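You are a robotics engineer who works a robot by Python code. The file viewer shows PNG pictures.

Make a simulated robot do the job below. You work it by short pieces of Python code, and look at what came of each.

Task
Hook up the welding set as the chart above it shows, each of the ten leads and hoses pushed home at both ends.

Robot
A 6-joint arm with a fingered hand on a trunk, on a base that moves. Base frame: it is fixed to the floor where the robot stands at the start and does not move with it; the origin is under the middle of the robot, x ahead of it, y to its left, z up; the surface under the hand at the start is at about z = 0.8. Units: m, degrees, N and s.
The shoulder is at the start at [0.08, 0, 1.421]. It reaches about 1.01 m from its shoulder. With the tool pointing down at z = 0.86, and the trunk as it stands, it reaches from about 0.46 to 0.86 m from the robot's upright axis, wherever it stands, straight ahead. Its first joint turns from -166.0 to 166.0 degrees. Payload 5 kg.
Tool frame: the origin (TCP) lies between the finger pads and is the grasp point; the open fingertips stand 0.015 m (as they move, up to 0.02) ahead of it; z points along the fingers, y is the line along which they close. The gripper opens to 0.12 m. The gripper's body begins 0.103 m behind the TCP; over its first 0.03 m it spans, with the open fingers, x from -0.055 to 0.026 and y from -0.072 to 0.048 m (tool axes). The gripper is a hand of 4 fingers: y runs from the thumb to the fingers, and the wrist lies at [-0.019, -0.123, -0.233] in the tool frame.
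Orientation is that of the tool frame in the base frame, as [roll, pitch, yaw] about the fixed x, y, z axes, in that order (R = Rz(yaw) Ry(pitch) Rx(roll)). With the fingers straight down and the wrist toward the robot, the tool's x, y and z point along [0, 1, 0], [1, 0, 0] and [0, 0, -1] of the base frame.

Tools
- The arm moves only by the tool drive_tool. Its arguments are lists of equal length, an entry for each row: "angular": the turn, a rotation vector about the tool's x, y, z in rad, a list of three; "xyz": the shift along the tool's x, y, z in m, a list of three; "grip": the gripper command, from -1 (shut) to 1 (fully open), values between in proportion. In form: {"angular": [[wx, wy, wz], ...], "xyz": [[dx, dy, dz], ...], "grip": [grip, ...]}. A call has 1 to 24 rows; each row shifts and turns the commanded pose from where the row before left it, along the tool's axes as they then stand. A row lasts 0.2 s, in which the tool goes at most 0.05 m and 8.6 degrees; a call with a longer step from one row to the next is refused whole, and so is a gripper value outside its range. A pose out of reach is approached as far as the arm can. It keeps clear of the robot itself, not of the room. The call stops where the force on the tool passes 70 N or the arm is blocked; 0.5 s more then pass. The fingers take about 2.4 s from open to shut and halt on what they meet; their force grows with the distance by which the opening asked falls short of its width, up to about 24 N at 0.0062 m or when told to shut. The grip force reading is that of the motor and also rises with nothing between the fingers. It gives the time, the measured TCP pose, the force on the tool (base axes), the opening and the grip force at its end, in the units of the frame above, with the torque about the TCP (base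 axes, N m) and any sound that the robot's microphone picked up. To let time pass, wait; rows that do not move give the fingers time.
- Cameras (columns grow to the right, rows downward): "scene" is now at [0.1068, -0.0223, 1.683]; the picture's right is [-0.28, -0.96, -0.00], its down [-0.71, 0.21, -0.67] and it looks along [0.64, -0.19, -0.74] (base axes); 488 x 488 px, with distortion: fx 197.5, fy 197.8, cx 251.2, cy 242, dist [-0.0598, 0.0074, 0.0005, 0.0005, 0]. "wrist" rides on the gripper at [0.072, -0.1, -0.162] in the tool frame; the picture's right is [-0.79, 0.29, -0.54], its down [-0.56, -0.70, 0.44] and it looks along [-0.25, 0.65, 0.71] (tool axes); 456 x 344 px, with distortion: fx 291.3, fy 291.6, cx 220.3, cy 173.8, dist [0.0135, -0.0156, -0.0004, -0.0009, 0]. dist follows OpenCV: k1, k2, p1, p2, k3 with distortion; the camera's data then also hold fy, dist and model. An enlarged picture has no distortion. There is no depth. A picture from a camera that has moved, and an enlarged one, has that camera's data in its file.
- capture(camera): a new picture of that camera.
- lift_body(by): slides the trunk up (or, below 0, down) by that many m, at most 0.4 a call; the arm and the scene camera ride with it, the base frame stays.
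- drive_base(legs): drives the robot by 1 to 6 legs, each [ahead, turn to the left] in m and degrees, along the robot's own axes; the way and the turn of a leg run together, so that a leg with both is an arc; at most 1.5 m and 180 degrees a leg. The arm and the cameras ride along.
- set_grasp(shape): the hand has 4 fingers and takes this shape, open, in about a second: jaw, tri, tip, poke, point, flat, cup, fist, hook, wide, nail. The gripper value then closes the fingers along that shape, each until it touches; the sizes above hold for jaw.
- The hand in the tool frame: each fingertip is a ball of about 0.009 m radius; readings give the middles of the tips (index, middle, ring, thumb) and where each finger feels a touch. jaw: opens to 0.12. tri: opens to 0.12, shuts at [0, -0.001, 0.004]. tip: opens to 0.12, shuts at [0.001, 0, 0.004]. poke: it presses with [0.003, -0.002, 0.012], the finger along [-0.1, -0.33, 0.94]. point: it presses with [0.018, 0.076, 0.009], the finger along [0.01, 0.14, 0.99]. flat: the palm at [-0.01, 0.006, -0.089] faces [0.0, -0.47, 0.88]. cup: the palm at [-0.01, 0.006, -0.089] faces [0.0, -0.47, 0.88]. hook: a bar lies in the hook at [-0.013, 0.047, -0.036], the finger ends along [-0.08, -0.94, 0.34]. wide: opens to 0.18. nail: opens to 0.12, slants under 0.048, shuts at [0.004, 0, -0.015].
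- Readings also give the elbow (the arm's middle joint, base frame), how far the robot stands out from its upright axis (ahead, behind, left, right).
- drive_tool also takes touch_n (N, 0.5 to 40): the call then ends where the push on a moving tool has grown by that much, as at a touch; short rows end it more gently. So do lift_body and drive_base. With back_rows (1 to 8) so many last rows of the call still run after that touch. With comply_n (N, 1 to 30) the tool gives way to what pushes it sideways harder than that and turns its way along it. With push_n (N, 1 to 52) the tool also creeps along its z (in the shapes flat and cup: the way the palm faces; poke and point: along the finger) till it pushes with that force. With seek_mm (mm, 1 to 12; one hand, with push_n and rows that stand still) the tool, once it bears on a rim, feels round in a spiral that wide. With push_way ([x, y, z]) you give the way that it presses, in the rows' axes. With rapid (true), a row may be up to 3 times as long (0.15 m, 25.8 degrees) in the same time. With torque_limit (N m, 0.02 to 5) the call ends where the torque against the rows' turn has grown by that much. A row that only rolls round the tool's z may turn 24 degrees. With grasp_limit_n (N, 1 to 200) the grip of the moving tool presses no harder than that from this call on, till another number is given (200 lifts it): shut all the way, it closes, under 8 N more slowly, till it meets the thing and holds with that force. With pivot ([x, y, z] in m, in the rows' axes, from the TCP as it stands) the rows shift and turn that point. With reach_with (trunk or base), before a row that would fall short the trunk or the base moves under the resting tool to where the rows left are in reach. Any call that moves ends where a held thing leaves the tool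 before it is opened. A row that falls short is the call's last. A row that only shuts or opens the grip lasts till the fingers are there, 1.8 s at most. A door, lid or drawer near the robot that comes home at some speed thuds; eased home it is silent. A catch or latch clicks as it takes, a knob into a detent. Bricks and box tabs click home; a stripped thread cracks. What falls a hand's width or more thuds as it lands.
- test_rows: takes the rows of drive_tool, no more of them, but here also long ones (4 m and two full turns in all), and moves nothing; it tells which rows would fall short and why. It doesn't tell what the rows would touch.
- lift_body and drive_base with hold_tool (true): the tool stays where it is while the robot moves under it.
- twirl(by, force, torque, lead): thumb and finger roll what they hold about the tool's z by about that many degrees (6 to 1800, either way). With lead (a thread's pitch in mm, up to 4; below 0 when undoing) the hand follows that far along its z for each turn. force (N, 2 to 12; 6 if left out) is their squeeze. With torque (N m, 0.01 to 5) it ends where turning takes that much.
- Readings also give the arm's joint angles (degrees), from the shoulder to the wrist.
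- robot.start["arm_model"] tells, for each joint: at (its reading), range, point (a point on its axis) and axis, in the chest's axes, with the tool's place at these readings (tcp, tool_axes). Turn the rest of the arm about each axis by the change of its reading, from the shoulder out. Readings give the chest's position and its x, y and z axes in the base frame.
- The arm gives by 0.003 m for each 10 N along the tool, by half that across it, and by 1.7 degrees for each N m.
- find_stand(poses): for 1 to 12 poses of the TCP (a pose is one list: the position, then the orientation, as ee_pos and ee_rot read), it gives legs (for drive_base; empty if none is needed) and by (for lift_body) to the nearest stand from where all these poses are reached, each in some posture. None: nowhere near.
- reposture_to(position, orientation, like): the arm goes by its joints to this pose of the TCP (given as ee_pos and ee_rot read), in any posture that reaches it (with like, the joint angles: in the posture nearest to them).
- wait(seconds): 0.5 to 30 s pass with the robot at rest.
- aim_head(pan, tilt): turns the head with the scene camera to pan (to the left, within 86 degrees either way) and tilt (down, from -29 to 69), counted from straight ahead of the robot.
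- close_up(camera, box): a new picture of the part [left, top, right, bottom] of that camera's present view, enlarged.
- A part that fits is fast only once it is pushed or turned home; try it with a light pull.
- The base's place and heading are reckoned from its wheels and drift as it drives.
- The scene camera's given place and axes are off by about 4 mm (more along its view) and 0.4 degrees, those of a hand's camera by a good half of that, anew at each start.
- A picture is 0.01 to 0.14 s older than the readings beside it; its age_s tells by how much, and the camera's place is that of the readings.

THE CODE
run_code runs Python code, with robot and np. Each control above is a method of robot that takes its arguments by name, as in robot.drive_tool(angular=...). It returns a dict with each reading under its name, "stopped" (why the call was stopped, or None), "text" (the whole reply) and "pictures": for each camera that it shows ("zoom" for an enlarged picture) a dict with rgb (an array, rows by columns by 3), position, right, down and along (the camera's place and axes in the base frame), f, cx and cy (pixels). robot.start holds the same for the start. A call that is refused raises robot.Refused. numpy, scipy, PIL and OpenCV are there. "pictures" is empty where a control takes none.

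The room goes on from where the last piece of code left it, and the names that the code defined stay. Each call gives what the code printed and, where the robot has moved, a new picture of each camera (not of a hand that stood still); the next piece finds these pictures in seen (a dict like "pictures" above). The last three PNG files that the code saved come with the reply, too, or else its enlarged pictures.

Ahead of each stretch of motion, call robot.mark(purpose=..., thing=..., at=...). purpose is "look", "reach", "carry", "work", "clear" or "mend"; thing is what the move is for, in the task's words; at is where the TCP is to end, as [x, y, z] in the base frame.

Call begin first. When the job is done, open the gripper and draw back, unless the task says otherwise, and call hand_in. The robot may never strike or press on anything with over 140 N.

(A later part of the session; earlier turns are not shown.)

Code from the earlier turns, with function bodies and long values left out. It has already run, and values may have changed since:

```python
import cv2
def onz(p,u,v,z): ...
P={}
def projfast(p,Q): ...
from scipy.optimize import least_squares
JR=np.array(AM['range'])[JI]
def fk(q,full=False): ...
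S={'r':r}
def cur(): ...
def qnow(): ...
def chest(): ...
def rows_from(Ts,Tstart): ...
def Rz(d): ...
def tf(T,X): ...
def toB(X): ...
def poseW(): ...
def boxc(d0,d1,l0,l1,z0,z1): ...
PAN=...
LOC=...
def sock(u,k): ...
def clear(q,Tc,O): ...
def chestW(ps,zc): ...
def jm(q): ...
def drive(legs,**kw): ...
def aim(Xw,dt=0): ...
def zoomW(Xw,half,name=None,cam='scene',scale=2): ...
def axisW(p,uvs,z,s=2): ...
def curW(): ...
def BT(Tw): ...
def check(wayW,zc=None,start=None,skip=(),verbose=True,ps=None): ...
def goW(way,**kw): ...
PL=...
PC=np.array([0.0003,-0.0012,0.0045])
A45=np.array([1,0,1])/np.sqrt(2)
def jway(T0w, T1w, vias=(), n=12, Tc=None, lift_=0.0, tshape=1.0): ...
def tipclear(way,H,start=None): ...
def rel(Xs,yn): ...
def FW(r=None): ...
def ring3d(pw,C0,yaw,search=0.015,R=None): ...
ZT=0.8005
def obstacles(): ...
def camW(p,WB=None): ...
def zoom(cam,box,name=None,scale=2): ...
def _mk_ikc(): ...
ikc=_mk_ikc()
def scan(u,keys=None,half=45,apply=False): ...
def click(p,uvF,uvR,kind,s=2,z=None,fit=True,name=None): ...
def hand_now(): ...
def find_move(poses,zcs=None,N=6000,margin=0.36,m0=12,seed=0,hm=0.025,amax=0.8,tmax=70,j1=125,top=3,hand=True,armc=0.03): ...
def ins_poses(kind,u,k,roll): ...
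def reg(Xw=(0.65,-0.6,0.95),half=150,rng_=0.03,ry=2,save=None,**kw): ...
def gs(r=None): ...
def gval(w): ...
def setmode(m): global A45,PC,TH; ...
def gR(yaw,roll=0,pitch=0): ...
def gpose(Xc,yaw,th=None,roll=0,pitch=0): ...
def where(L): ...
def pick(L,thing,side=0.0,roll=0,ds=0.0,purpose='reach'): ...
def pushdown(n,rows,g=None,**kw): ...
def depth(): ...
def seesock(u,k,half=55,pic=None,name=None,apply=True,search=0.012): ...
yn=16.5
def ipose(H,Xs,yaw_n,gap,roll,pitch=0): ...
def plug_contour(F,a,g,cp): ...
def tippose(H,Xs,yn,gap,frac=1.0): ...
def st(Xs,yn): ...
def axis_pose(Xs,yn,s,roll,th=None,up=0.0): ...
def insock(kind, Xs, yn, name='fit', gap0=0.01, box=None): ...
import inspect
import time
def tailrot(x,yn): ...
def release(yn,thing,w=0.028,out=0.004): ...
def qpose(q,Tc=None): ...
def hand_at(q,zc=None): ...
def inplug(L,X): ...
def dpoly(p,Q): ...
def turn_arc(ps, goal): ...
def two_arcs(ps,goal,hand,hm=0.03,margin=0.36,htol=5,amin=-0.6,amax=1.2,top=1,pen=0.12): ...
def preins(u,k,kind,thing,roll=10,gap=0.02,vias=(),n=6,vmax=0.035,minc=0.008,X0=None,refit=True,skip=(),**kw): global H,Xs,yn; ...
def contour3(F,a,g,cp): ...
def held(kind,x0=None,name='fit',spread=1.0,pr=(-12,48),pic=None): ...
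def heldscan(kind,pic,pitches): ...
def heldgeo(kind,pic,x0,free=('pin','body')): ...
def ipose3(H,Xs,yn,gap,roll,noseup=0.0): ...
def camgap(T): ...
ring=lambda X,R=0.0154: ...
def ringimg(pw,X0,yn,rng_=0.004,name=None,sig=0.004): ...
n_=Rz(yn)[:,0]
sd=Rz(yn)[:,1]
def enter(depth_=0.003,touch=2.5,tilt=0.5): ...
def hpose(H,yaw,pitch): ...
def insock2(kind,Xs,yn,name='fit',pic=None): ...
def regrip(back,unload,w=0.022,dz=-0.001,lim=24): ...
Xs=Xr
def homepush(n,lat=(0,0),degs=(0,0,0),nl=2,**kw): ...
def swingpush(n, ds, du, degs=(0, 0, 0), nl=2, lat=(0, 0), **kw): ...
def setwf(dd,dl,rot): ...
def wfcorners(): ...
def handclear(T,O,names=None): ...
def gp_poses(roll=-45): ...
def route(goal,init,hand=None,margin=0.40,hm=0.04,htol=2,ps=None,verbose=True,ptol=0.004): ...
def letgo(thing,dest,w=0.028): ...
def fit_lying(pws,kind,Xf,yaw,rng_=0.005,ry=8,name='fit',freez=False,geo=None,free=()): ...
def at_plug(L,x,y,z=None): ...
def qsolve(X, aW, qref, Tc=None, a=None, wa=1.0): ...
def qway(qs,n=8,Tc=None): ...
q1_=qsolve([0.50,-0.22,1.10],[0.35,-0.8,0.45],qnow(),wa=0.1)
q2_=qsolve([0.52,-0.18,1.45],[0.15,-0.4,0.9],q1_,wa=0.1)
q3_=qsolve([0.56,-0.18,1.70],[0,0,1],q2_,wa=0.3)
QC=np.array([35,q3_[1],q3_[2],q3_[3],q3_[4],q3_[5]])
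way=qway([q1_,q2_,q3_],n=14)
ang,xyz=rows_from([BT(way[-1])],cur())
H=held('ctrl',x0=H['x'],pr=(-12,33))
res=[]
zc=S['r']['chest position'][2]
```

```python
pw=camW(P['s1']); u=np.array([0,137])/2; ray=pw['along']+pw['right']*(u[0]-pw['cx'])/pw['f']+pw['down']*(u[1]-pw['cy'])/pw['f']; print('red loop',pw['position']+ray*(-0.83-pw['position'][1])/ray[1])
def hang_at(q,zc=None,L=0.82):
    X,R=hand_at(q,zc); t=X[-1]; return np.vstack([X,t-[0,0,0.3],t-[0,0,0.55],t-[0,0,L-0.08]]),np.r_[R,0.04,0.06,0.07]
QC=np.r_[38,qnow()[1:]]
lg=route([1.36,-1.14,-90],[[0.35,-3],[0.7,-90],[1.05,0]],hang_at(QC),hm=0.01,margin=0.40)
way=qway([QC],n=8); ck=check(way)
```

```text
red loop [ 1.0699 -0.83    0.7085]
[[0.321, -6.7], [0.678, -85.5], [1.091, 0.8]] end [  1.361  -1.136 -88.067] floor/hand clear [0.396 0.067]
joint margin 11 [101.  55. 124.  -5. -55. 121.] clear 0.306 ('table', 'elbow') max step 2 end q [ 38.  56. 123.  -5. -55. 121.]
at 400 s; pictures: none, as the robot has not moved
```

```python
r=goW(way,vmax=0.045,quiet=True); gs()
r=drive(lg); gs()
H=held('ctrl',x0=H['x'],pr=(-12,33)); depth()
r=aim([0.65,-1.2,0.92])
x_=reg((0.68,-1.05,0.95),half=120,rng_=0.05,ry=3,save='reg')
```

```text
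grip 406.7 0.014 12.0 [0.0019, 0.0162, 0.0047] [0.0018, -0.016, 0.0037] ([0.0022, 0.0098, 0.0043], [0.0009, -0.0094, 0.0039])
stopped: None | time_s: 419.2 | ee_pos: [0.9755, -1.2221, 1.6964] | force: [1.2, 0.3, -1.0] | robot x, y, heading: [1.5164, -0.8403, -112.2]
  W [  1.3763  -1.1372 -89.4668]
  grip 419.2 0.0144 12.1 [0.0019, 0.0162, 0.0047] [0.0009, -0.0157, 0.0033] ([0.0026, 0.0105, 0.0041], [0.0005, -0.0084, 0.0043])
held [-2.4 -0.5 16.  -1.7  4.2] score 0.47 tip [ 0.0246 -0.0023  0.0248] next [(0.37, 0), (0.21, 20)]
  axis above tip middles mm 0.8 0.5
register [ 0.0467 -0.0268  1.809 ] score 0.519
  at [  1.4217  -1.1615 -87.5578]
at 422 s; pictures: scene, wrist, fit.png, reg.png
```

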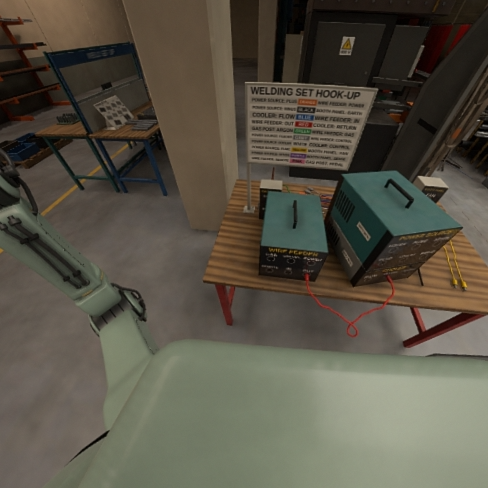

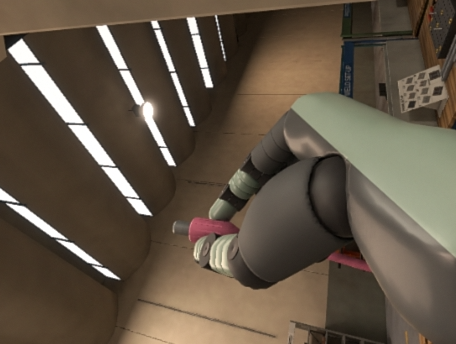

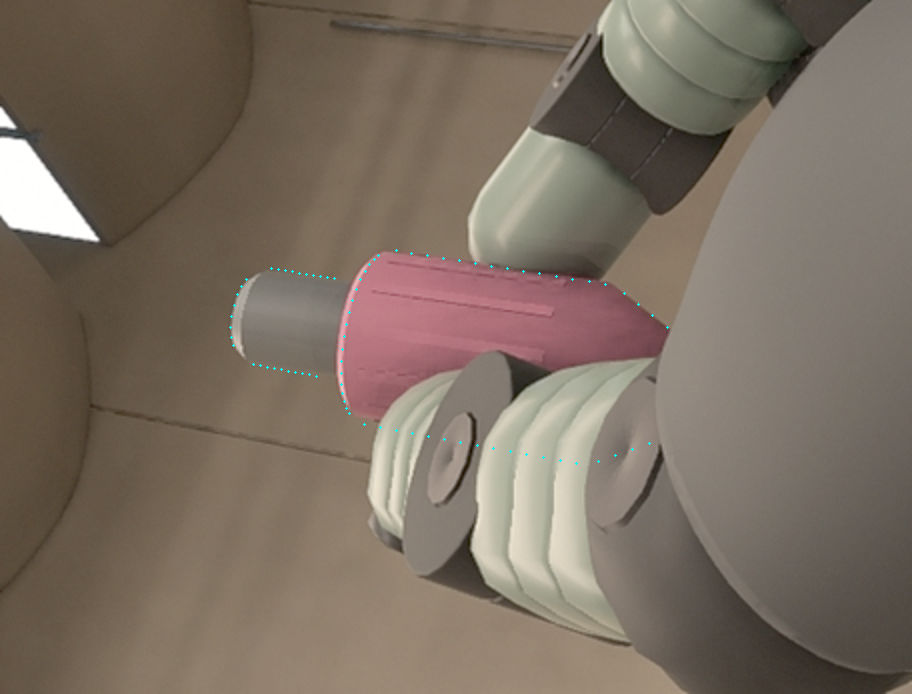

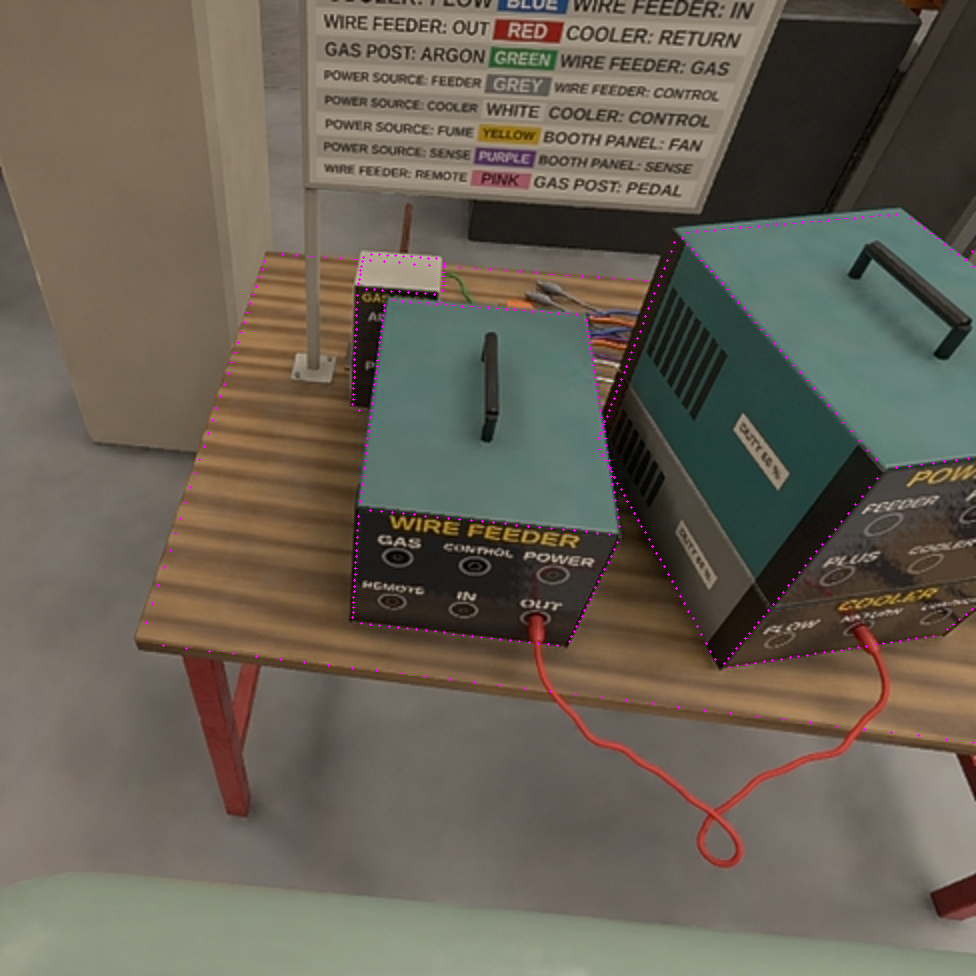

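```python
x_=reg((0.68,-1.05,0.95),half=120,rng_=0.01,ry=0.6)
LOC['gp']={'ARGON':(0,0.1587),'PEDAL':(0,0.0679)}
qa=qsolve([0.75,-1.48,1.69],[-0.2,-0.1,1],qnow(),wa=0.15); qb=qsolve([0.54,-1.39,1.67],[-0.5,-0.1,0.85],qa,wa=0.1)
for q in (qa,qb): T=qpose(q); print(q.round(0),tf(T,PC).round(3),(T[:3,:3]@A45).round(2))
way=qway([qa,qb],n=10); ck=check(way); print(np.array([T[:3,3] for T in way]).round(2))
if ck and ck[0]>3 and ck[1]>0.03:
    r=goW(way,vmax=0.03,quiet=True); gs()
    z=zoomW([0.6,-1.35,1.0],70,'s1',cam='scene')
```

```text
register [-0.0002 -0.0004 -0.0454] score 0.562
  at [  1.4216  -1.1619 -87.6032]
[ 74.  63. 106.  -6. -57. 119.] [ 0.75 -1.48  1.69] [-0.19 -0.1   0.98]
[ 84.  82.  63.  -6. -52. 120.] [ 0.54 -1.39  1.67] [-0.51 -0.1   0.85]
joint margin 12 [ 38.  56. 123.  -5. -55. 121.] clear 0.201 ('chart', 'ring') max step 4 end q [ 84.  82.  63.  -6. -52. 120.]
[[ 1.01 -1.71  1.7 ]
 [ 0.94 -1.68  1.7 ]
 [ 0.87 -1.64  1.69]
 [ 0.81 -1.61  1.69]
 [ 0.76 -1.57  1.69]
 [ 0.7  -1.53  1.69]
 [ 0.66 -1.49  1.69]
 [ 0.61 -1.45  1.68]
 [ 0.58 -1.42  1.68]
 [ 0.54 -1.39  1.67]]
  grip 432.0 0.0144 12.3 [0.0019, 0.0162, 0.0047] [0.0016, -0.0156, 0.0029] ([0.0015, 0.0097, 0.0041], [0.0016, -0.0094, 0.0043])
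at 432 s; pictures: scene, wrist, s1.png
```

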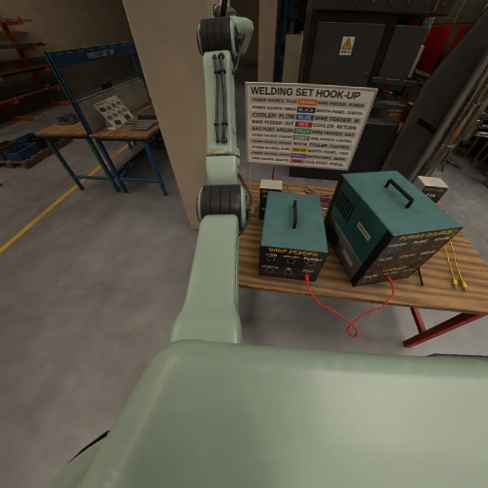

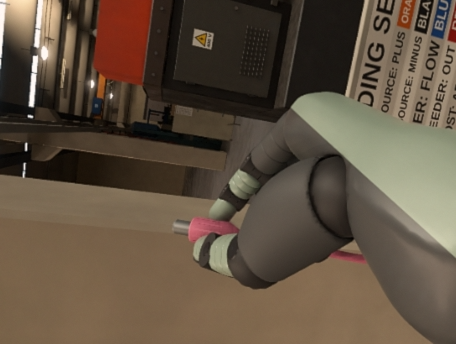

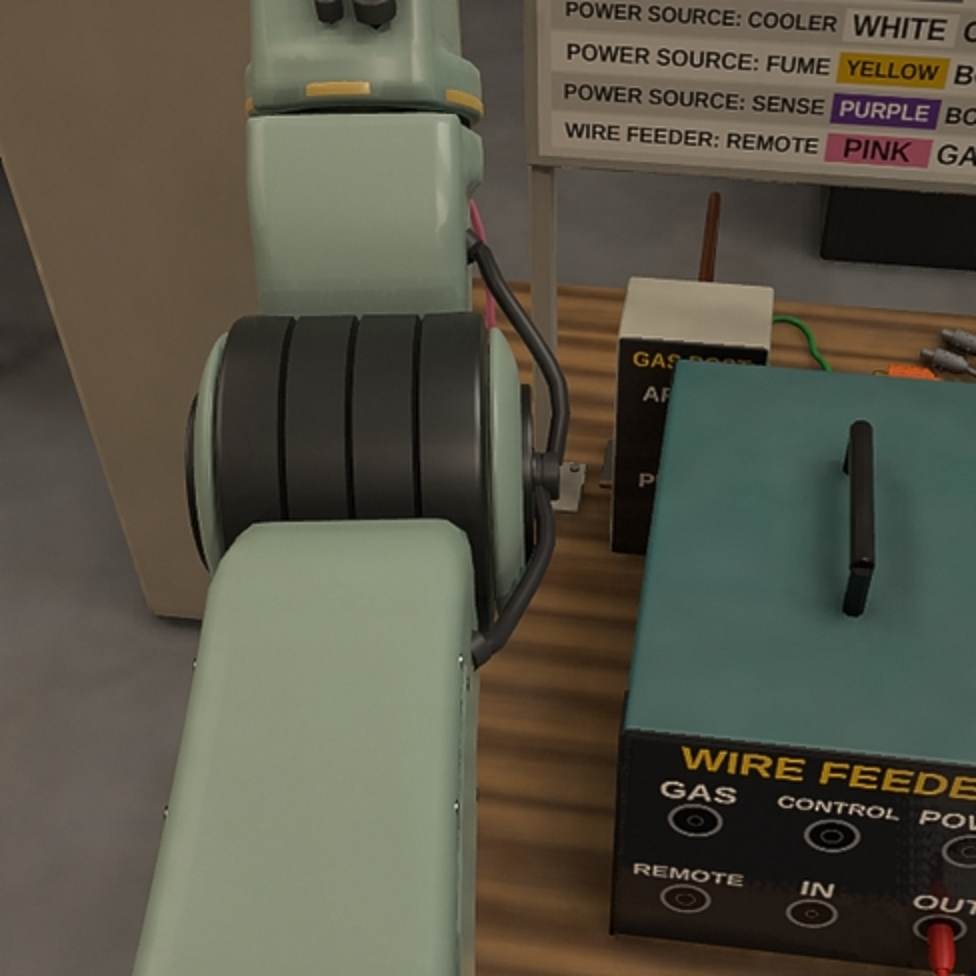

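```python
Tg=ipose(H,sock('wf','REMOTE'),0.2,0.02,5); qg=ikc(np.linalg.inv(S['WB']@chest())@Tg); print(qg.round(0))
def laypath(pts,dirs,qend):
    q=qnow(); out=[]; n=len(pts)
    for i,(X,a) in enumerate(zip(pts,dirs)):
        q=qsolve(np.array(X),a,q+(qend-q)/(n-i+1),wa=0.1); out.append(qpose(q)); print(q.round(0),end=' ')
    print(); return out
way=laypath([[0.545,-1.39,1.60],[0.60,-1.39,1.52],[0.70,-1.385,1.41],[0.80,-1.37,1.28],[0.86,-1.33,1.14]],[[-0.55,-0.1,0.83],[-0.6,-0.1,0.8],[-0.7,-0.1,0.7],[-0.8,-0.05,0.6],[-0.9,0,0.42]],qg)
ck=check(way+jway(way[-1],Tg,n=5))
if ck and ck[0]>3 and ck[1]>0.02:
    r=goW(way,vmax=0.035,quiet=True); gs()
    z=zoomW([0.68,-1.33,0.9],55,'s1',cam='scene')
    H=held('ctrl',x0=H['x'],pr=(-12,33)); depth()
```

```text
[ 85.  -0. 108. -40. -78. 113.]
[ 82.  74.  72. -11. -55. 121.] [ 80.  61.  90. -17. -64. 120.] [ 76.  44. 114. -24. -78. 117.] [ 71.  26. 130. -30. -86. 119.] [ 70.  10. 134. -36. -88. 122.] 
joint margin 1 [ 70.  11. 134. -35. -88. 122.] clear 0.040 ('wf', 'idx') max step 4 end q [ 85.  -0. 108. -40. -78. 113.]
at 432 s; pictures: none, as the robot has not moved
```

```python
way=laypath([[0.545,-1.39,1.60],[0.60,-1.39,1.52],[0.68,-1.39,1.41],[0.76,-1.385,1.28],[0.83,-1.36,1.12]],[[-0.55,-0.1,0.83],[-0.6,-0.1,0.8],[-0.7,-0.1,0.7],[-0.8,-0.05,0.6],[-0.9,0,0.42]],qg)
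ck=check(way+jway(way[-1],Tg,vias=[(0.9,-1.3,0.98)],n=5))
if ck and ck[0]>3 and ck[1]>0.02:
    r=goW(way,vmax=0.035,quiet=True); gs()
    z=zoomW([0.68,-1.33,0.9],55,'s1',cam='scene')
    H=held('ctrl',x0=H['x'],pr=(-12,33)); depth()
```

```text
[ 82.  74.  72. -11. -55. 121.] [ 80.  61.  90. -17. -64. 120.] [ 76.  46. 109. -23. -76. 118.] [ 72.  30. 123. -30. -83. 121.] [ 69.  12. 126. -35. -85. 126.] 
joint margin 9 [ 69.  13. 126. -35. -85. 126.] clear 0.045 ('wf', 'idx') max step 4 end q [ 85.  -0. 108. -40. -78. 113.]
  grip 439.1 0.0121 5.5 [0.0019, 0.0162, 0.0047] [0.001, -0.0171, 0.0044] ([0.0012, 0.0092, 0.0052], [0.0015, -0.0092, 0.0045])
held [-1.1 -1.2 16.7  1.1  1.2] score 0.65 tip [ 0.0234 -0.0005  0.0277] next [(0.65, 1), (0.65, 1)]
  axis above tip middles mm -1.4 -0.9
at 440 s; pictures: scene, wrist, s1.png, fit.png
```

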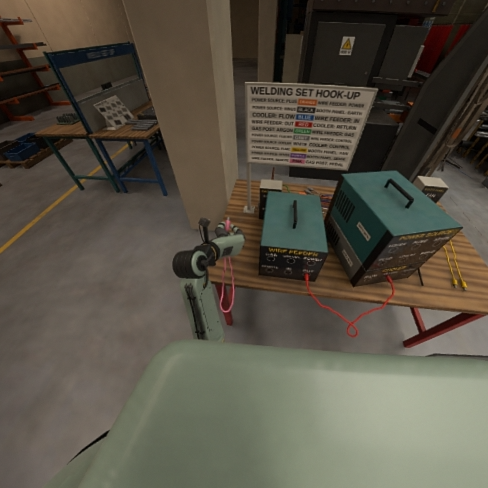

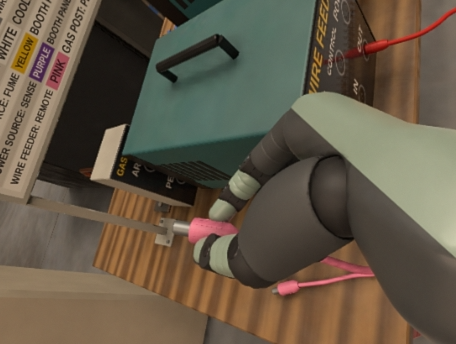

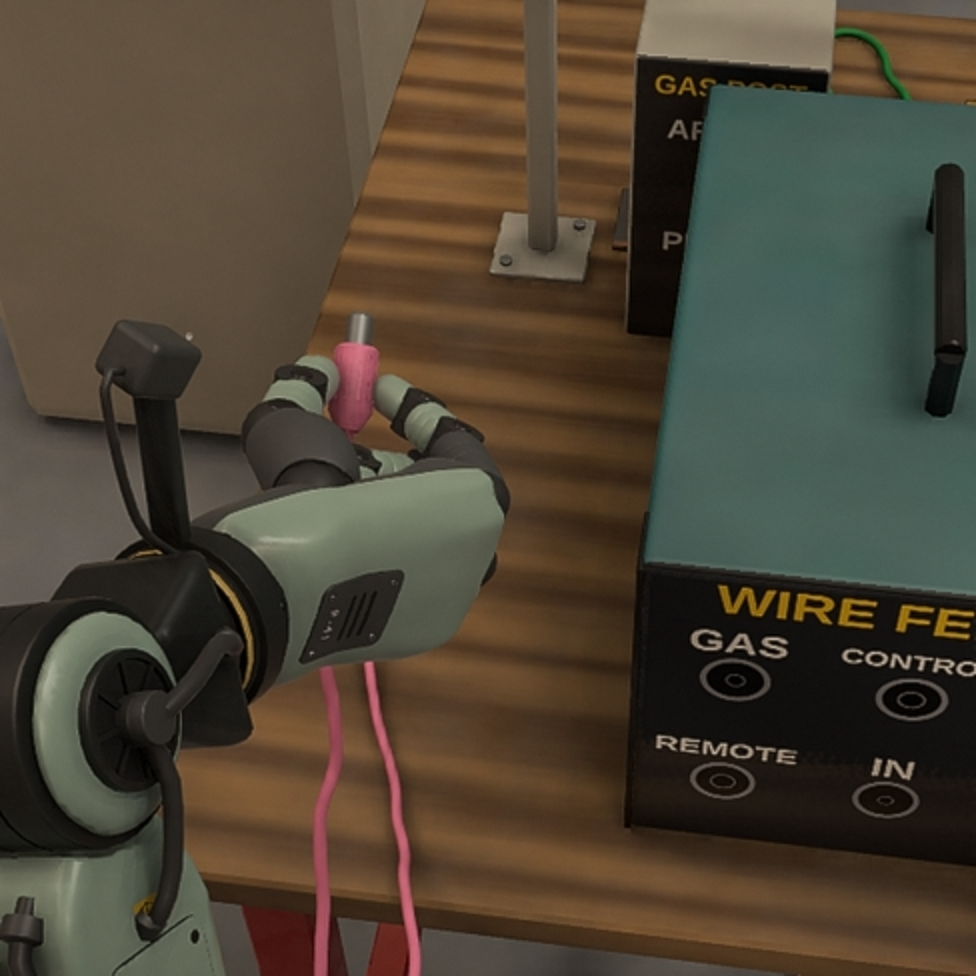

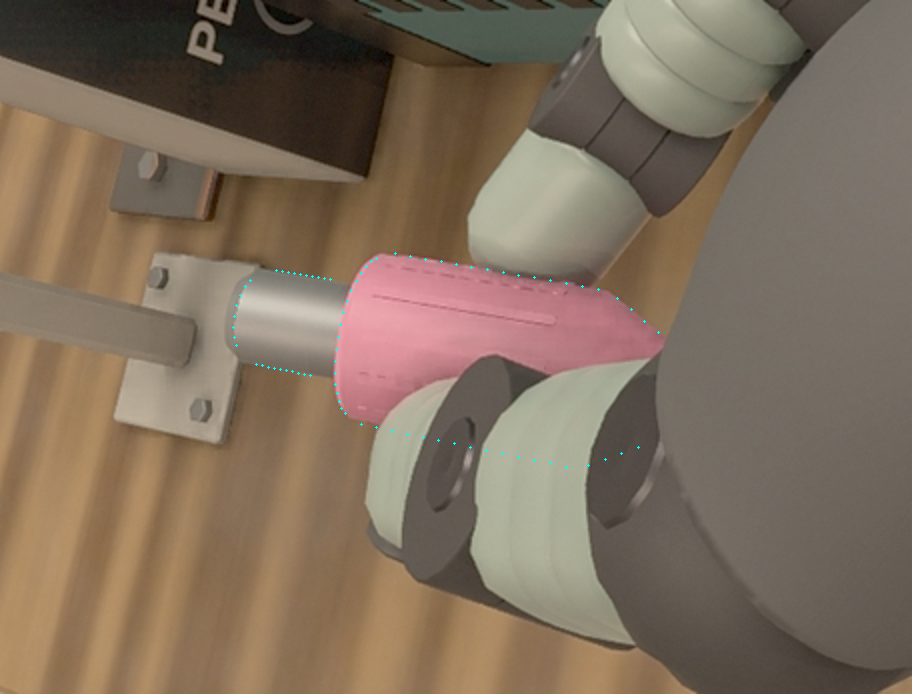

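```python
P['gpw']=zoom('wrist',[60,90,240,226],'gpw')
def sight(u,k,kind,pr=(-12,33)):
    global H,Xs
    z=zoomW(Xs,55,'wr',cam='wrist',scale=0); o=ring3d(camW(z),Xs,yn,0.012); X0=Xs if (o is None or o['n']<40) else o['P']
    Xs,sc=ringimg(camW(z),X0,yn,0.002 if X0 is not Xs else 0.006,sig=0.003); print('  off model',(Rz(-yn)@(Xs-sock(u,k))*1000).round(1))
    H=held(kind,x0=H['x'],pr=pr); depth(); rel(Xs,yn)
def preins(u,k,kind,thing,roll=10,gap=0.02,vias=(),n=6,vmax=0.035,minc=0.008,X0=None,skip=(),pr=(-12,33),**kw):
    global H,Xs,yn,n_,sd
    yn=PAN[u]['yaw']; Xs=sock(u,k) if X0 is None else X0; n_=Rz(yn)[:,0]; sd=Rz(yn)[:,1]
    Tg=ipose(H,Xs,yn,gap,roll); way=jway(curW(),Tg,vias,n=n); ck=check(way,skip=skip); tipclear(way,H)
    if not(ck and ck[0]>3 and ck[1]>minc and ck[2]<25): print('NOT MOVED'); return None
    robot.mark(purpose='carry',thing=thing,at=toB(ipose(H,Xs,yn,-PL[kind]['pin'],roll)[:3,3]).tolist())
    r=goW(way,vmax=vmax,quiet=True,**kw); print(r['stopped'],r['time_s']); gs(); FW(); sight(u,k,kind,pr); return r
r=preins('wf','REMOTE','ctrl','pink plug to WIRE FEEDER REMOTE',roll=5,gap=0.014,vias=[(0.92,-1.29,0.96)])
```

```text
joint margin 8 [ 69.   9. 127. -37. -85. 126.] clear 0.050 ('wf', 'idx') max step 2 end q [ 86.  -2. 108. -39. -72. 113.]
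tip clear 0.014 wf 33 / 34
None 443.0
  grip 443.0 0.0126 5.8 [0.0019, 0.0162, 0.0047] [0.0021, -0.0159, 0.0039] ([0.0018, 0.0099, 0.0052], [0.0012, -0.0095, 0.0037])
  F W [ 0.1  0.2 -0.2] T W [ 0.001  0.022 -0.04 ] tips [0.0019, 0.0162, 0.0047] [0.0021, -0.0159, 0.0039]
ring [ 0.836  -1.1802  0.8579] shift (out,side,up) mm [ 0.2 -0.2  0.4] score 1.00
  off model [-0.1 -1.6 -0.2]
held [-2.  -1.2 17.1  3.5  8.4] score 0.70 tip [0.0265 0.0002 0.0245] next [(0.7, 8), (0.7, 8)]
  axis above tip middles mm 1.2 0.5
tip gap/side/up mm [13.8  2.   3.8] axis side/up deg [2.8 7.1]
at 444 s; pictures: scene, wrist, gpw.png, fit.png
```

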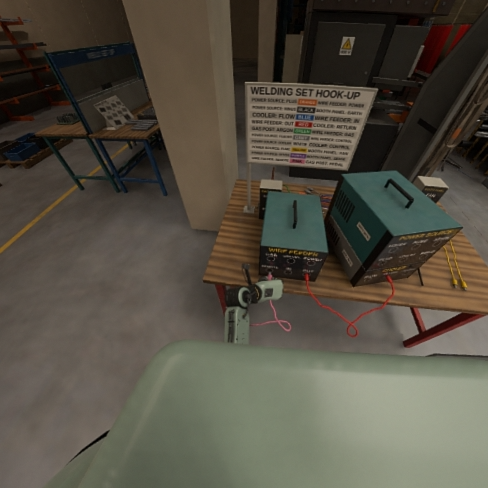

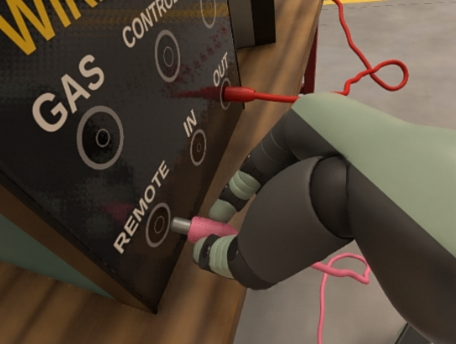

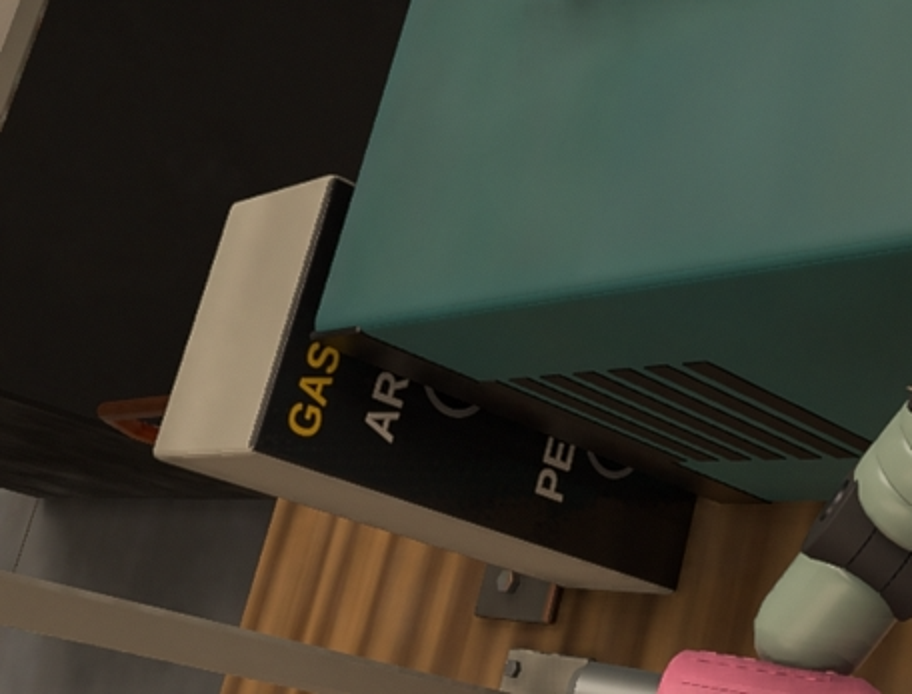

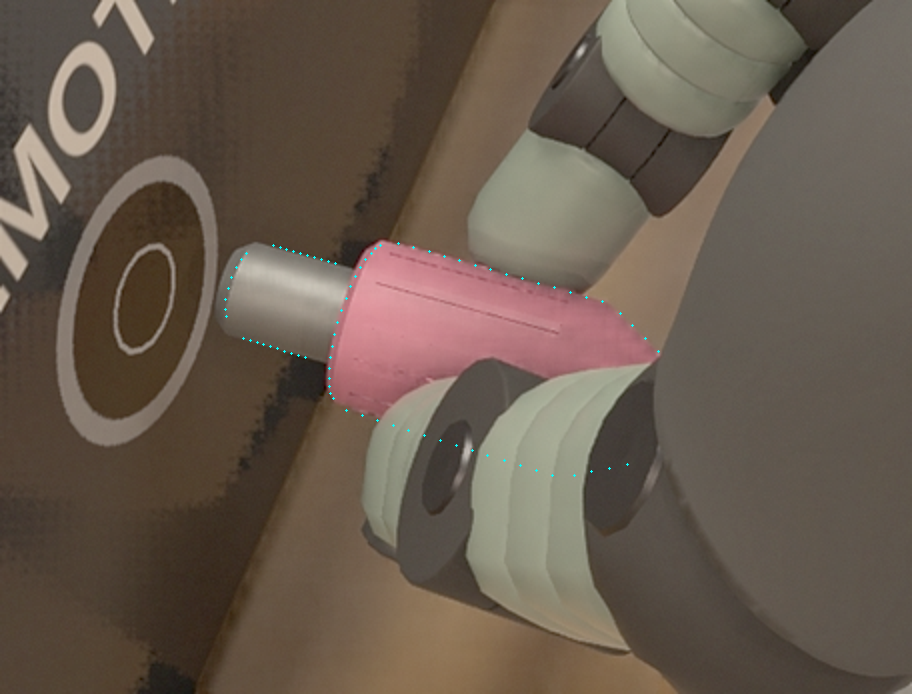

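```python
def sight1(kind,pr=None,name='fit'):
    global H,Xs
    pr=(H['x'][4]-15,H['x'][4]+15) if pr is None else pr
    H=held(kind,x0=H['x'],pr=pr,name=name); X,sc=ringimg(camW(P['w1']),Xs,yn,0.003,sig=0.002)
    if sc>0.3: Xs=X
    return rel(Xs,yn)
def closein(kind,gap=0.004,frac=1.0,**kw):
    T=tippose(H,Xs,yn,gap,frac); ck=check([T],verbose=False); print('camgap %.3f'%camgap(T)[0],np.round(ck,3))
    r=goW([T],vmax=0.01,wmax=4,quiet=True,nmin=2,**kw); print(r['stopped'],r['time_s']); gs(); return sight1(kind)
t=closein('ctrl',grasp_limit_n=20)
```

```text
camgap 0.086 [27.256  0.036  4.71 ]
stopped in row 1: the held thing left the tool; the commanded pose is now the measured one 445.2
  grip 445.2 0.0 19.0 [0.0027, 0.0057, 0.0051] [-0.0007, -0.0059, 0.0026] None
held [ -0.9  -0.2  18.2 -15.5  26.7] score 0.17 tip [ 0.0314 -0.0093  0.0142] next [(0.17, 26)]
ring [ 0.8361 -1.1803  0.858 ] shift (out,side,up) mm [ 0.1 -0.1  0.1] score 1.00
tip gap/side/up mm [17.5 -6.4 15.3] axis side/up deg [-14.6  25.9]
at 445 s; pictures: scene, wrist, fit.png
```

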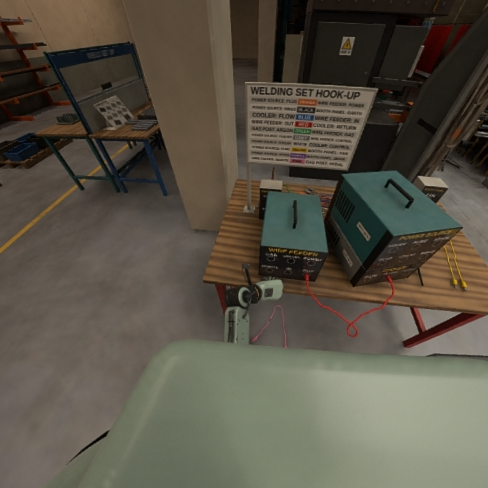

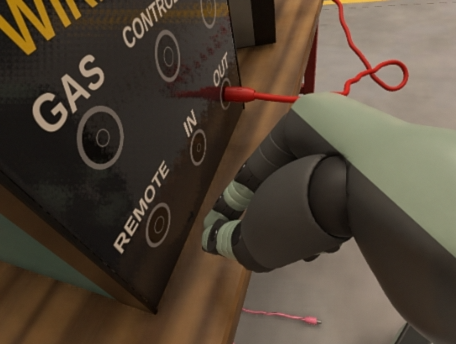

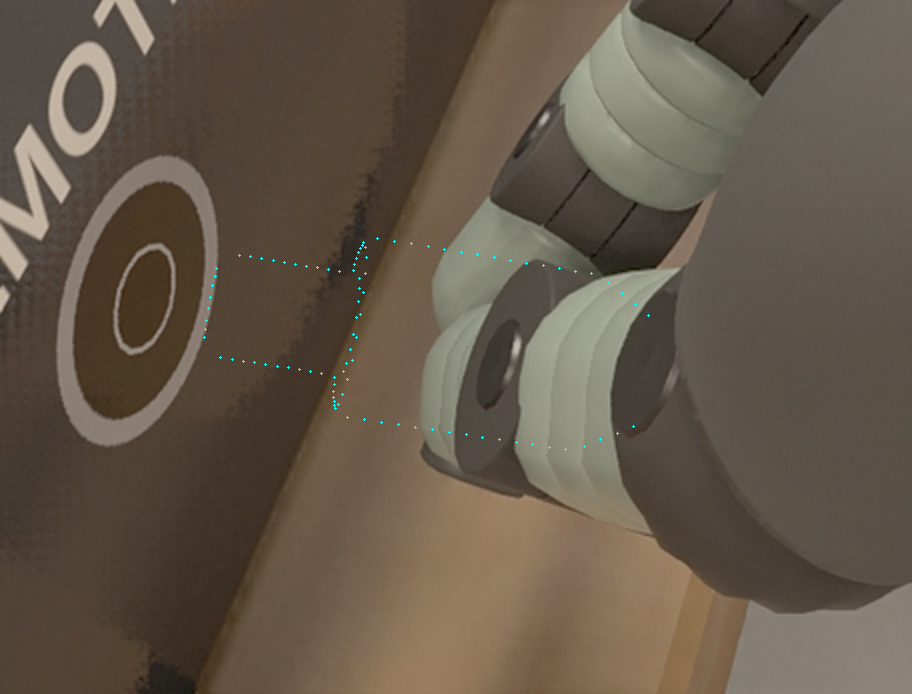

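```python
print(S['r'].get('heard'))
z=zoom('scene',[190,230,330,370],'s1')
z=zoom('wrist',[216,224,376,344],'w2')
time.sleep(0.5)
z=zoom('wrist',[216,224,376,344],'w3')
```

```text
thud, thud
at 445 s; pictures: s1.png, w2.png, w3.png
```

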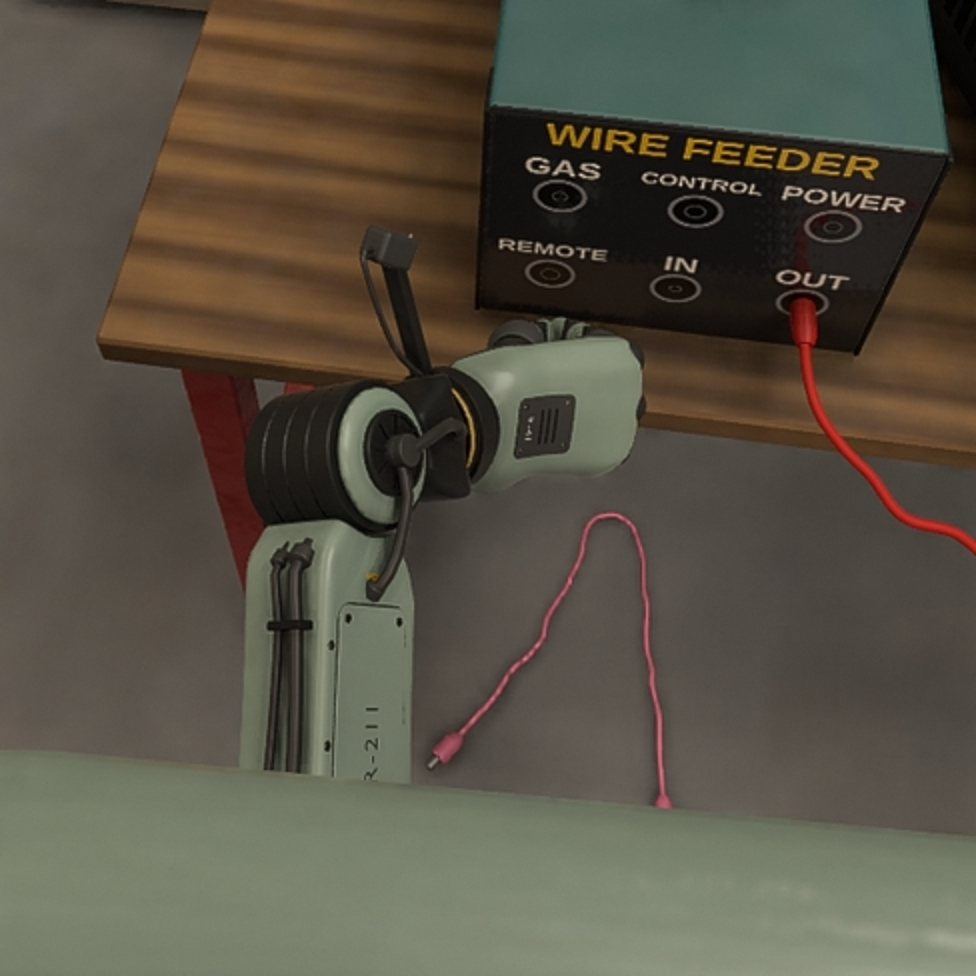

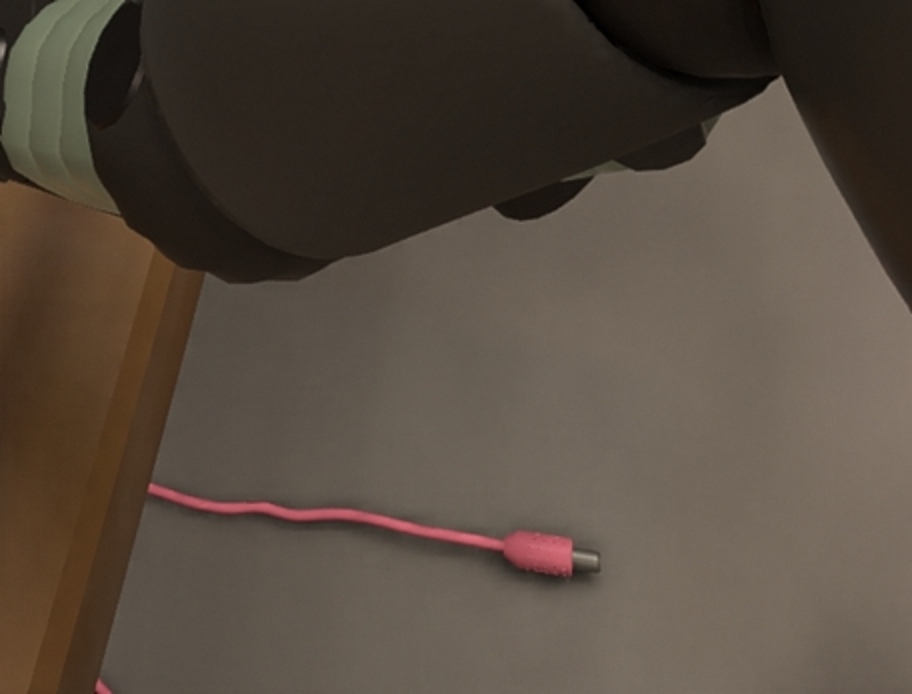

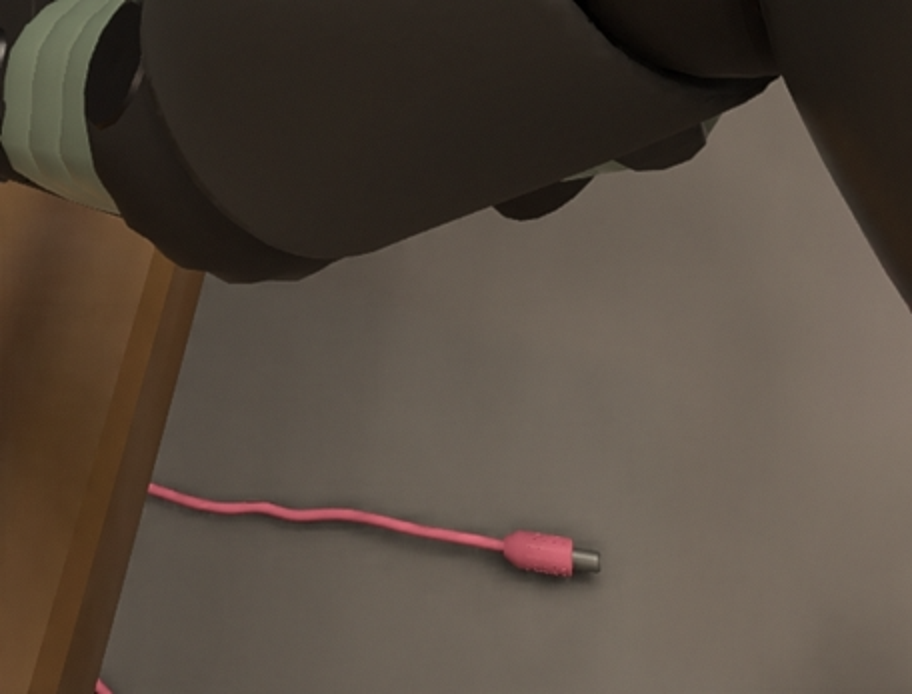

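```python
def floorfit(p,uvF,uvR,kind='ctrl',z0=0.0,name='fit',rng_=0.004):
    global ZT
    L=click(p,uvF,uvR,kind,z=z0,fit=False); zt=ZT; ZT=z0
    try: L=fit_lying([camW(p)],kind,L['F'],L['yaw'],rng_=rng_,ry=6,name=name)
    finally: ZT=zt
    L['z0']=z0; return L
F1=floorfit(P['s1'],(440,758),(458,738),name=None); F2=floorfit(P['w2'],(572,557),(525,551))
cord=np.array(axisW(P['s1'],[(465,730),(510,675),(543,635),(575,570),(590,525),(610,515),(635,530),(648,620),(652,690),(662,790)],0.003,s=2)); print(cord.round(2))
setmode('nail'); print(S['r']['trunk travel left (down, up)'],S['r']['chest position'])
for L_ in (F1,F2):
    Xc=L_['F']-L_['a']*0.02; Xc[2]=0.011; G=gpose(Xc,L_['yaw']); print('wrist',tf(G,np.array([-0.019,-0.123,-0.233])).round(2))
    for ps in (poseW(),[1.40,-1.0,-88],[1.40,-0.9,-88],[1.40,-0.8,-88],[1.42,-1.16,-120]):
        q=ikc(np.linalg.inv(chestW(ps,0.74))@G); print('  ',np.round(ps,2),None if q is None else (q.round(0),round(jm(q))))
```

```text
Traceback (most recent call last):
  File "code197", line 3, in floorfit
    L=click(p,uvF,uvR,kind,z=z0,fit=False); zt=ZT; ZT=z0
  File "code75", line 3, in click
    X=axisW(p,[uvF,uvR],(ZT if z is None else z)+PL[kind]['r'],s=s); a=(X[0]-X[1]); a/=np.linalg.norm(a); yaw=np.degrees(np.arctan2(a[1],a[0]))
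  File "code26", line 3, in axisW
    pw=camW(p); return [onz(pw,(u-.5*(s-1))/s,(v-.5*(s-1))/s,z) for u,v in uvs]
                        ~~~^^^^^^^^^^^^^^^^^^^^^^^^^^^^^^^^^^^^
  File "code2", line 12, in onz
    o,r=ray(p,u,v); return o+r*(z-o[2])/r[2]
        ~~~^^^^^^^
TypeError: 'numpy.ndarray' object is not callable
at 445 s; pictures: none, as the robot has not moved
```

```python
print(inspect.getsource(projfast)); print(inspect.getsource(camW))
def ray(p,u,v):
    if p.get('dist') is not None and np.any(np.array(p['dist'])!=0):
        K=np.array([[p['f'],0,p['cx']],[0,p.get('fy',p['f']),p['cy']],[0,0,1.]]); x,y=cv2.undistortPoints(np.array([[[u,v]]],float),K,np.array(p['dist'],float))[0,0]
    else: x,y=(u-p['cx'])/p['f'],(v-p['cy'])/p.get('fy',p['f'])
    r_=np.array(p['along'])+np.array(p['right'])*x+np.array(p['down'])*y; return np.array(p['position'],float),r_/np.linalg.norm(r_)
import re,types,builtins
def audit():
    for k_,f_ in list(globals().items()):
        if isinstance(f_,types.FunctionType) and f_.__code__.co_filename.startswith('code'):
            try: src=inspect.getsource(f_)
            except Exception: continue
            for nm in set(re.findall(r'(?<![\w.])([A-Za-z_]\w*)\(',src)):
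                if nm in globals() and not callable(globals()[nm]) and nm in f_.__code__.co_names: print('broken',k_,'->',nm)
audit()
pw=camW(P['s1']); print(projfast(pw,onz(pw,100,200,0.0)))
```

```text
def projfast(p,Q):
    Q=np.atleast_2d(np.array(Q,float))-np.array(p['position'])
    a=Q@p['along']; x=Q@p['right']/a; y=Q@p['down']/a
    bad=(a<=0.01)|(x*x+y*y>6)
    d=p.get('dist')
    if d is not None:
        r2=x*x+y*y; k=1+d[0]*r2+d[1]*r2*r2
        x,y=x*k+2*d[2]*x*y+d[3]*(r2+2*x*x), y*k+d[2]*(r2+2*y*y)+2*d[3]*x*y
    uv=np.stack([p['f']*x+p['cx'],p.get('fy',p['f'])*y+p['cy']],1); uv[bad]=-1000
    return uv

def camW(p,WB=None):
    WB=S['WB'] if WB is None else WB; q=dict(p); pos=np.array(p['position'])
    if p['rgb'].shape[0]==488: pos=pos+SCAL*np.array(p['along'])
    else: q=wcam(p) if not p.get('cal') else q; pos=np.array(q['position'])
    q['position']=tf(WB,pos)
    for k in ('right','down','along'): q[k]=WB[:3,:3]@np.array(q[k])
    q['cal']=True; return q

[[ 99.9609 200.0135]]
at 445 s; pictures: none, as the robot has not moved
```

```python
print(ZT)
F1=floorfit(P['s1'],(440,758),(458,738),name=None); F2=floorfit(P['w2'],(572,557),(525,551))
cord_=np.array(axisW(P['s1'],[(465,730),(510,675),(543,635),(575,570),(590,525),(610,515),(635,530),(648,620),(652,690),(662,790)],0.003,s=2)); print(cord_.round(2))
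setmode('nail'); print(S['r']['trunk travel left (down, up)'],S['r']['chest position'])
for L_ in (F1,F2):
    Xc=L_['F']-L_['a']*0.02; Xc[2]=0.011; G=gpose(Xc,L_['yaw']); print('wrist',tf(G,np.array([-0.019,-0.123,-0.233])).round(2))
    for ps in (poseW(),[1.40,-1.0,-88],[1.40,-0.9,-88],[1.40,-0.8,-88],[1.42,-1.16,-120]):
        q=ikc(np.linalg.inv(chestW(ps,0.74))@G); print('  ',np.round(ps,2),None if q is None else (q.round(0),round(jm(q))))
```

```text
0.8005
lying F [ 0.9402 -1.2397  0.0097] yaw -35.8 shift [-0.3 -1.4  1.3] score 0.54
lying F [ 0.9825 -0.9886  0.0097] yaw 6.3 shift [-0.3  0.1 -1.5] score 0.53
[[ 0.91 -1.21  0.  ]
 [ 0.84 -1.17  0.  ]
 [ 0.79 -1.13  0.  ]
 [ 0.7  -1.1   0.  ]
 [ 0.65 -1.08  0.  ]
 [ 0.63 -1.06  0.  ]
 [ 0.64 -1.03  0.  ]
 [ 0.75 -1.01  0.  ]
 [ 0.83 -1.    0.  ]
 [ 0.94 -0.99  0.  ]]
[-0.656, 0.184] [1.5156, -0.8383, 1.3765]
wrist [ 0.89 -1.05  0.18]
   [  1.42  -1.16 -87.6 ] None
   [  1.4  -1.  -88. ] None
   [  1.4  -0.9 -88. ] None
   [  1.4  -0.8 -88. ] None
   [   1.42   -1.16 -120.  ] None
wrist [ 0.82 -0.88  0.18]
   [  1.42  -1.16 -87.6 ] None
   [  1.4  -1.  -88. ] None
   [  1.4  -0.9 -88. ] None
   [  1.4  -0.8 -88. ] None
   [   1.42   -1.16 -120.  ] None
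at 445 s; pictures: fit.png
```

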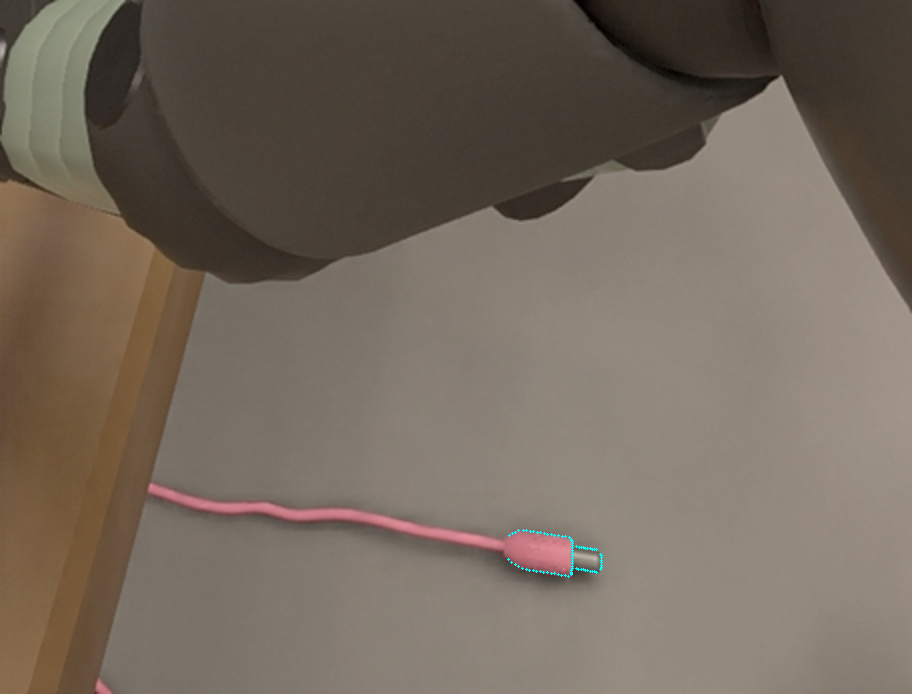

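```python
def setmode(m,th=None):
    global PC,TH,A45
    S['mode']=m
    PC,TH=(np.array([0.0038,-0.001,-0.0158]),10) if m=='nail' else (np.array([0.0003,-0.0012,0.0045]),45)
    if th is not None: TH=th
    A45=np.array([np.cos(np.radians(TH)),0,np.sin(np.radians(TH))])
setmode('nail',10)
for L_ in (F1,F2):
    Xc=L_['F']-L_['a']*0.02; Xc[2]=0.011; G=gpose(Xc,L_['yaw']); print('wrist',tf(G,np.array([-0.019,-0.123,-0.233])).round(2))
    for ps in (poseW(),[1.41,-1.05,-88],[1.41,-0.95,-88],[1.42,-1.16,-120],[1.42,-1.16,-150],[1.42,-1.16,-180]):
        q=ikc(np.linalg.inv(chestW(ps,0.725))@G); print('  ',np.round(ps,2),None if q is None else (q.round(0),round(jm(q))))
```

```text
wrist [ 0.95 -1.09  0.22]
   [  1.42  -1.16 -87.6 ] (array([110.,  22.,  50.,  40., -73., -81.]), 36)
   [  1.41  -1.05 -88.  ] (array([ 96.,  16.,  59.,  39., -67., -68.]), 45)
   [  1.41  -0.95 -88.  ] (array([ 84.,  16.,  59.,  38., -60., -58.]), 45)
   [   1.42   -1.16 -120.  ] (array([ 77.,  14.,  63.,  39., -76., -78.]), 39)
   [   1.42   -1.16 -150.  ] (array([ 45.,   8.,  71.,  39., -76., -75.]), 39)
   [   1.42   -1.16 -180.  ] (array([ 10.,   5.,  74.,  39., -73., -70.]), 42)
wrist [ 0.89 -0.88  0.22]
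   [  1.42  -1.16 -87.6 ] None
   [  1.41  -1.05 -88.  ] None
   [  1.41  -0.95 -88.  ] (array([ 108.,   34.,   29.,   30.,  -88., -117.]), 15)
   [   1.42   -1.16 -120.  ] None
   [   1.42   -1.16 -150.  ] None
   [   1.42   -1.16 -180.  ] (array([  32.,   30.,   37.,   23.,  -98., -128.]), 17)
at 445 s; pictures: none, as the robot has not moved
```

```python
_obs0=obstacles
def obstacles():
    O=_obs0(); O['floor']=boxc(-3,4,-4,3,-1,0); O['crossR']=boxc(0.05,0.86,-1.455,-1.39,0.1,0.25); return O
Xc=F1['F']-F1['a']*0.02; Xc[2]=0.011; G=gpose(Xc,F1['yaw']); Tp=G.copy(); Tp[:3,3]+=-F1['a']*0.03+[0,0,0.06]
Tlow=chestW(poseW(),0.73); qp=ikc(np.linalg.inv(Tlow)@Tp); print(qp.round(0))
QD=np.array([55,12,100,10,-70,10.]); print(qpose(QD)[:3,3].round(2),qpose(QD,Tlow)[:3,3].round(2))
way=qway([[75,-8,122,-30,-75,105],QD],n=10); ck=check(way)
O=obstacles(); print([round(clear(QD,chestW(poseW(),z_),O)[0],3) for z_ in (1.3,1.1,0.9,0.73)])
w2=[Tlow@fk(QD+(qp-QD)*t) for t in np.linspace(0,1,9)[1:]]; check(w2,zc=0.73,start=Tlow@fk(QD)); print(np.array([T[:3,3] for T in w2]).round(2))
```

```text
[111.  24.  57.  39. -80. -76.]
[ 0.99 -1.66  0.87] [ 1.   -1.66  0.22]
joint margin 22 [ 76.  -3. 113. -27. -73.  93.] clear 0.045 ('wf', 'idx') max step 4 end q [ 55.  12. 100.  10. -70.  10.]
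[np.float64(0.129), np.float64(0.098), np.float64(0.145), np.float64(0.145)]
joint margin 35 [111.  24.  58.  39. -80. -76.] clear -0.044 ('legFL', 'palm') max step 4 end q [111.  24.  58.  39. -80. -76.]
[[ 0.96 -1.61  0.19]
 [ 0.93 -1.55  0.16]
 [ 0.91 -1.49  0.14]
 [ 0.9  -1.44  0.12]
 [ 0.89 -1.38  0.1 ]
 [ 0.89 -1.32  0.08]
 [ 0.89 -1.26  0.07]
 [ 0.9  -1.21  0.05]]
at 445 s; pictures: none, as the robot has not moved
```

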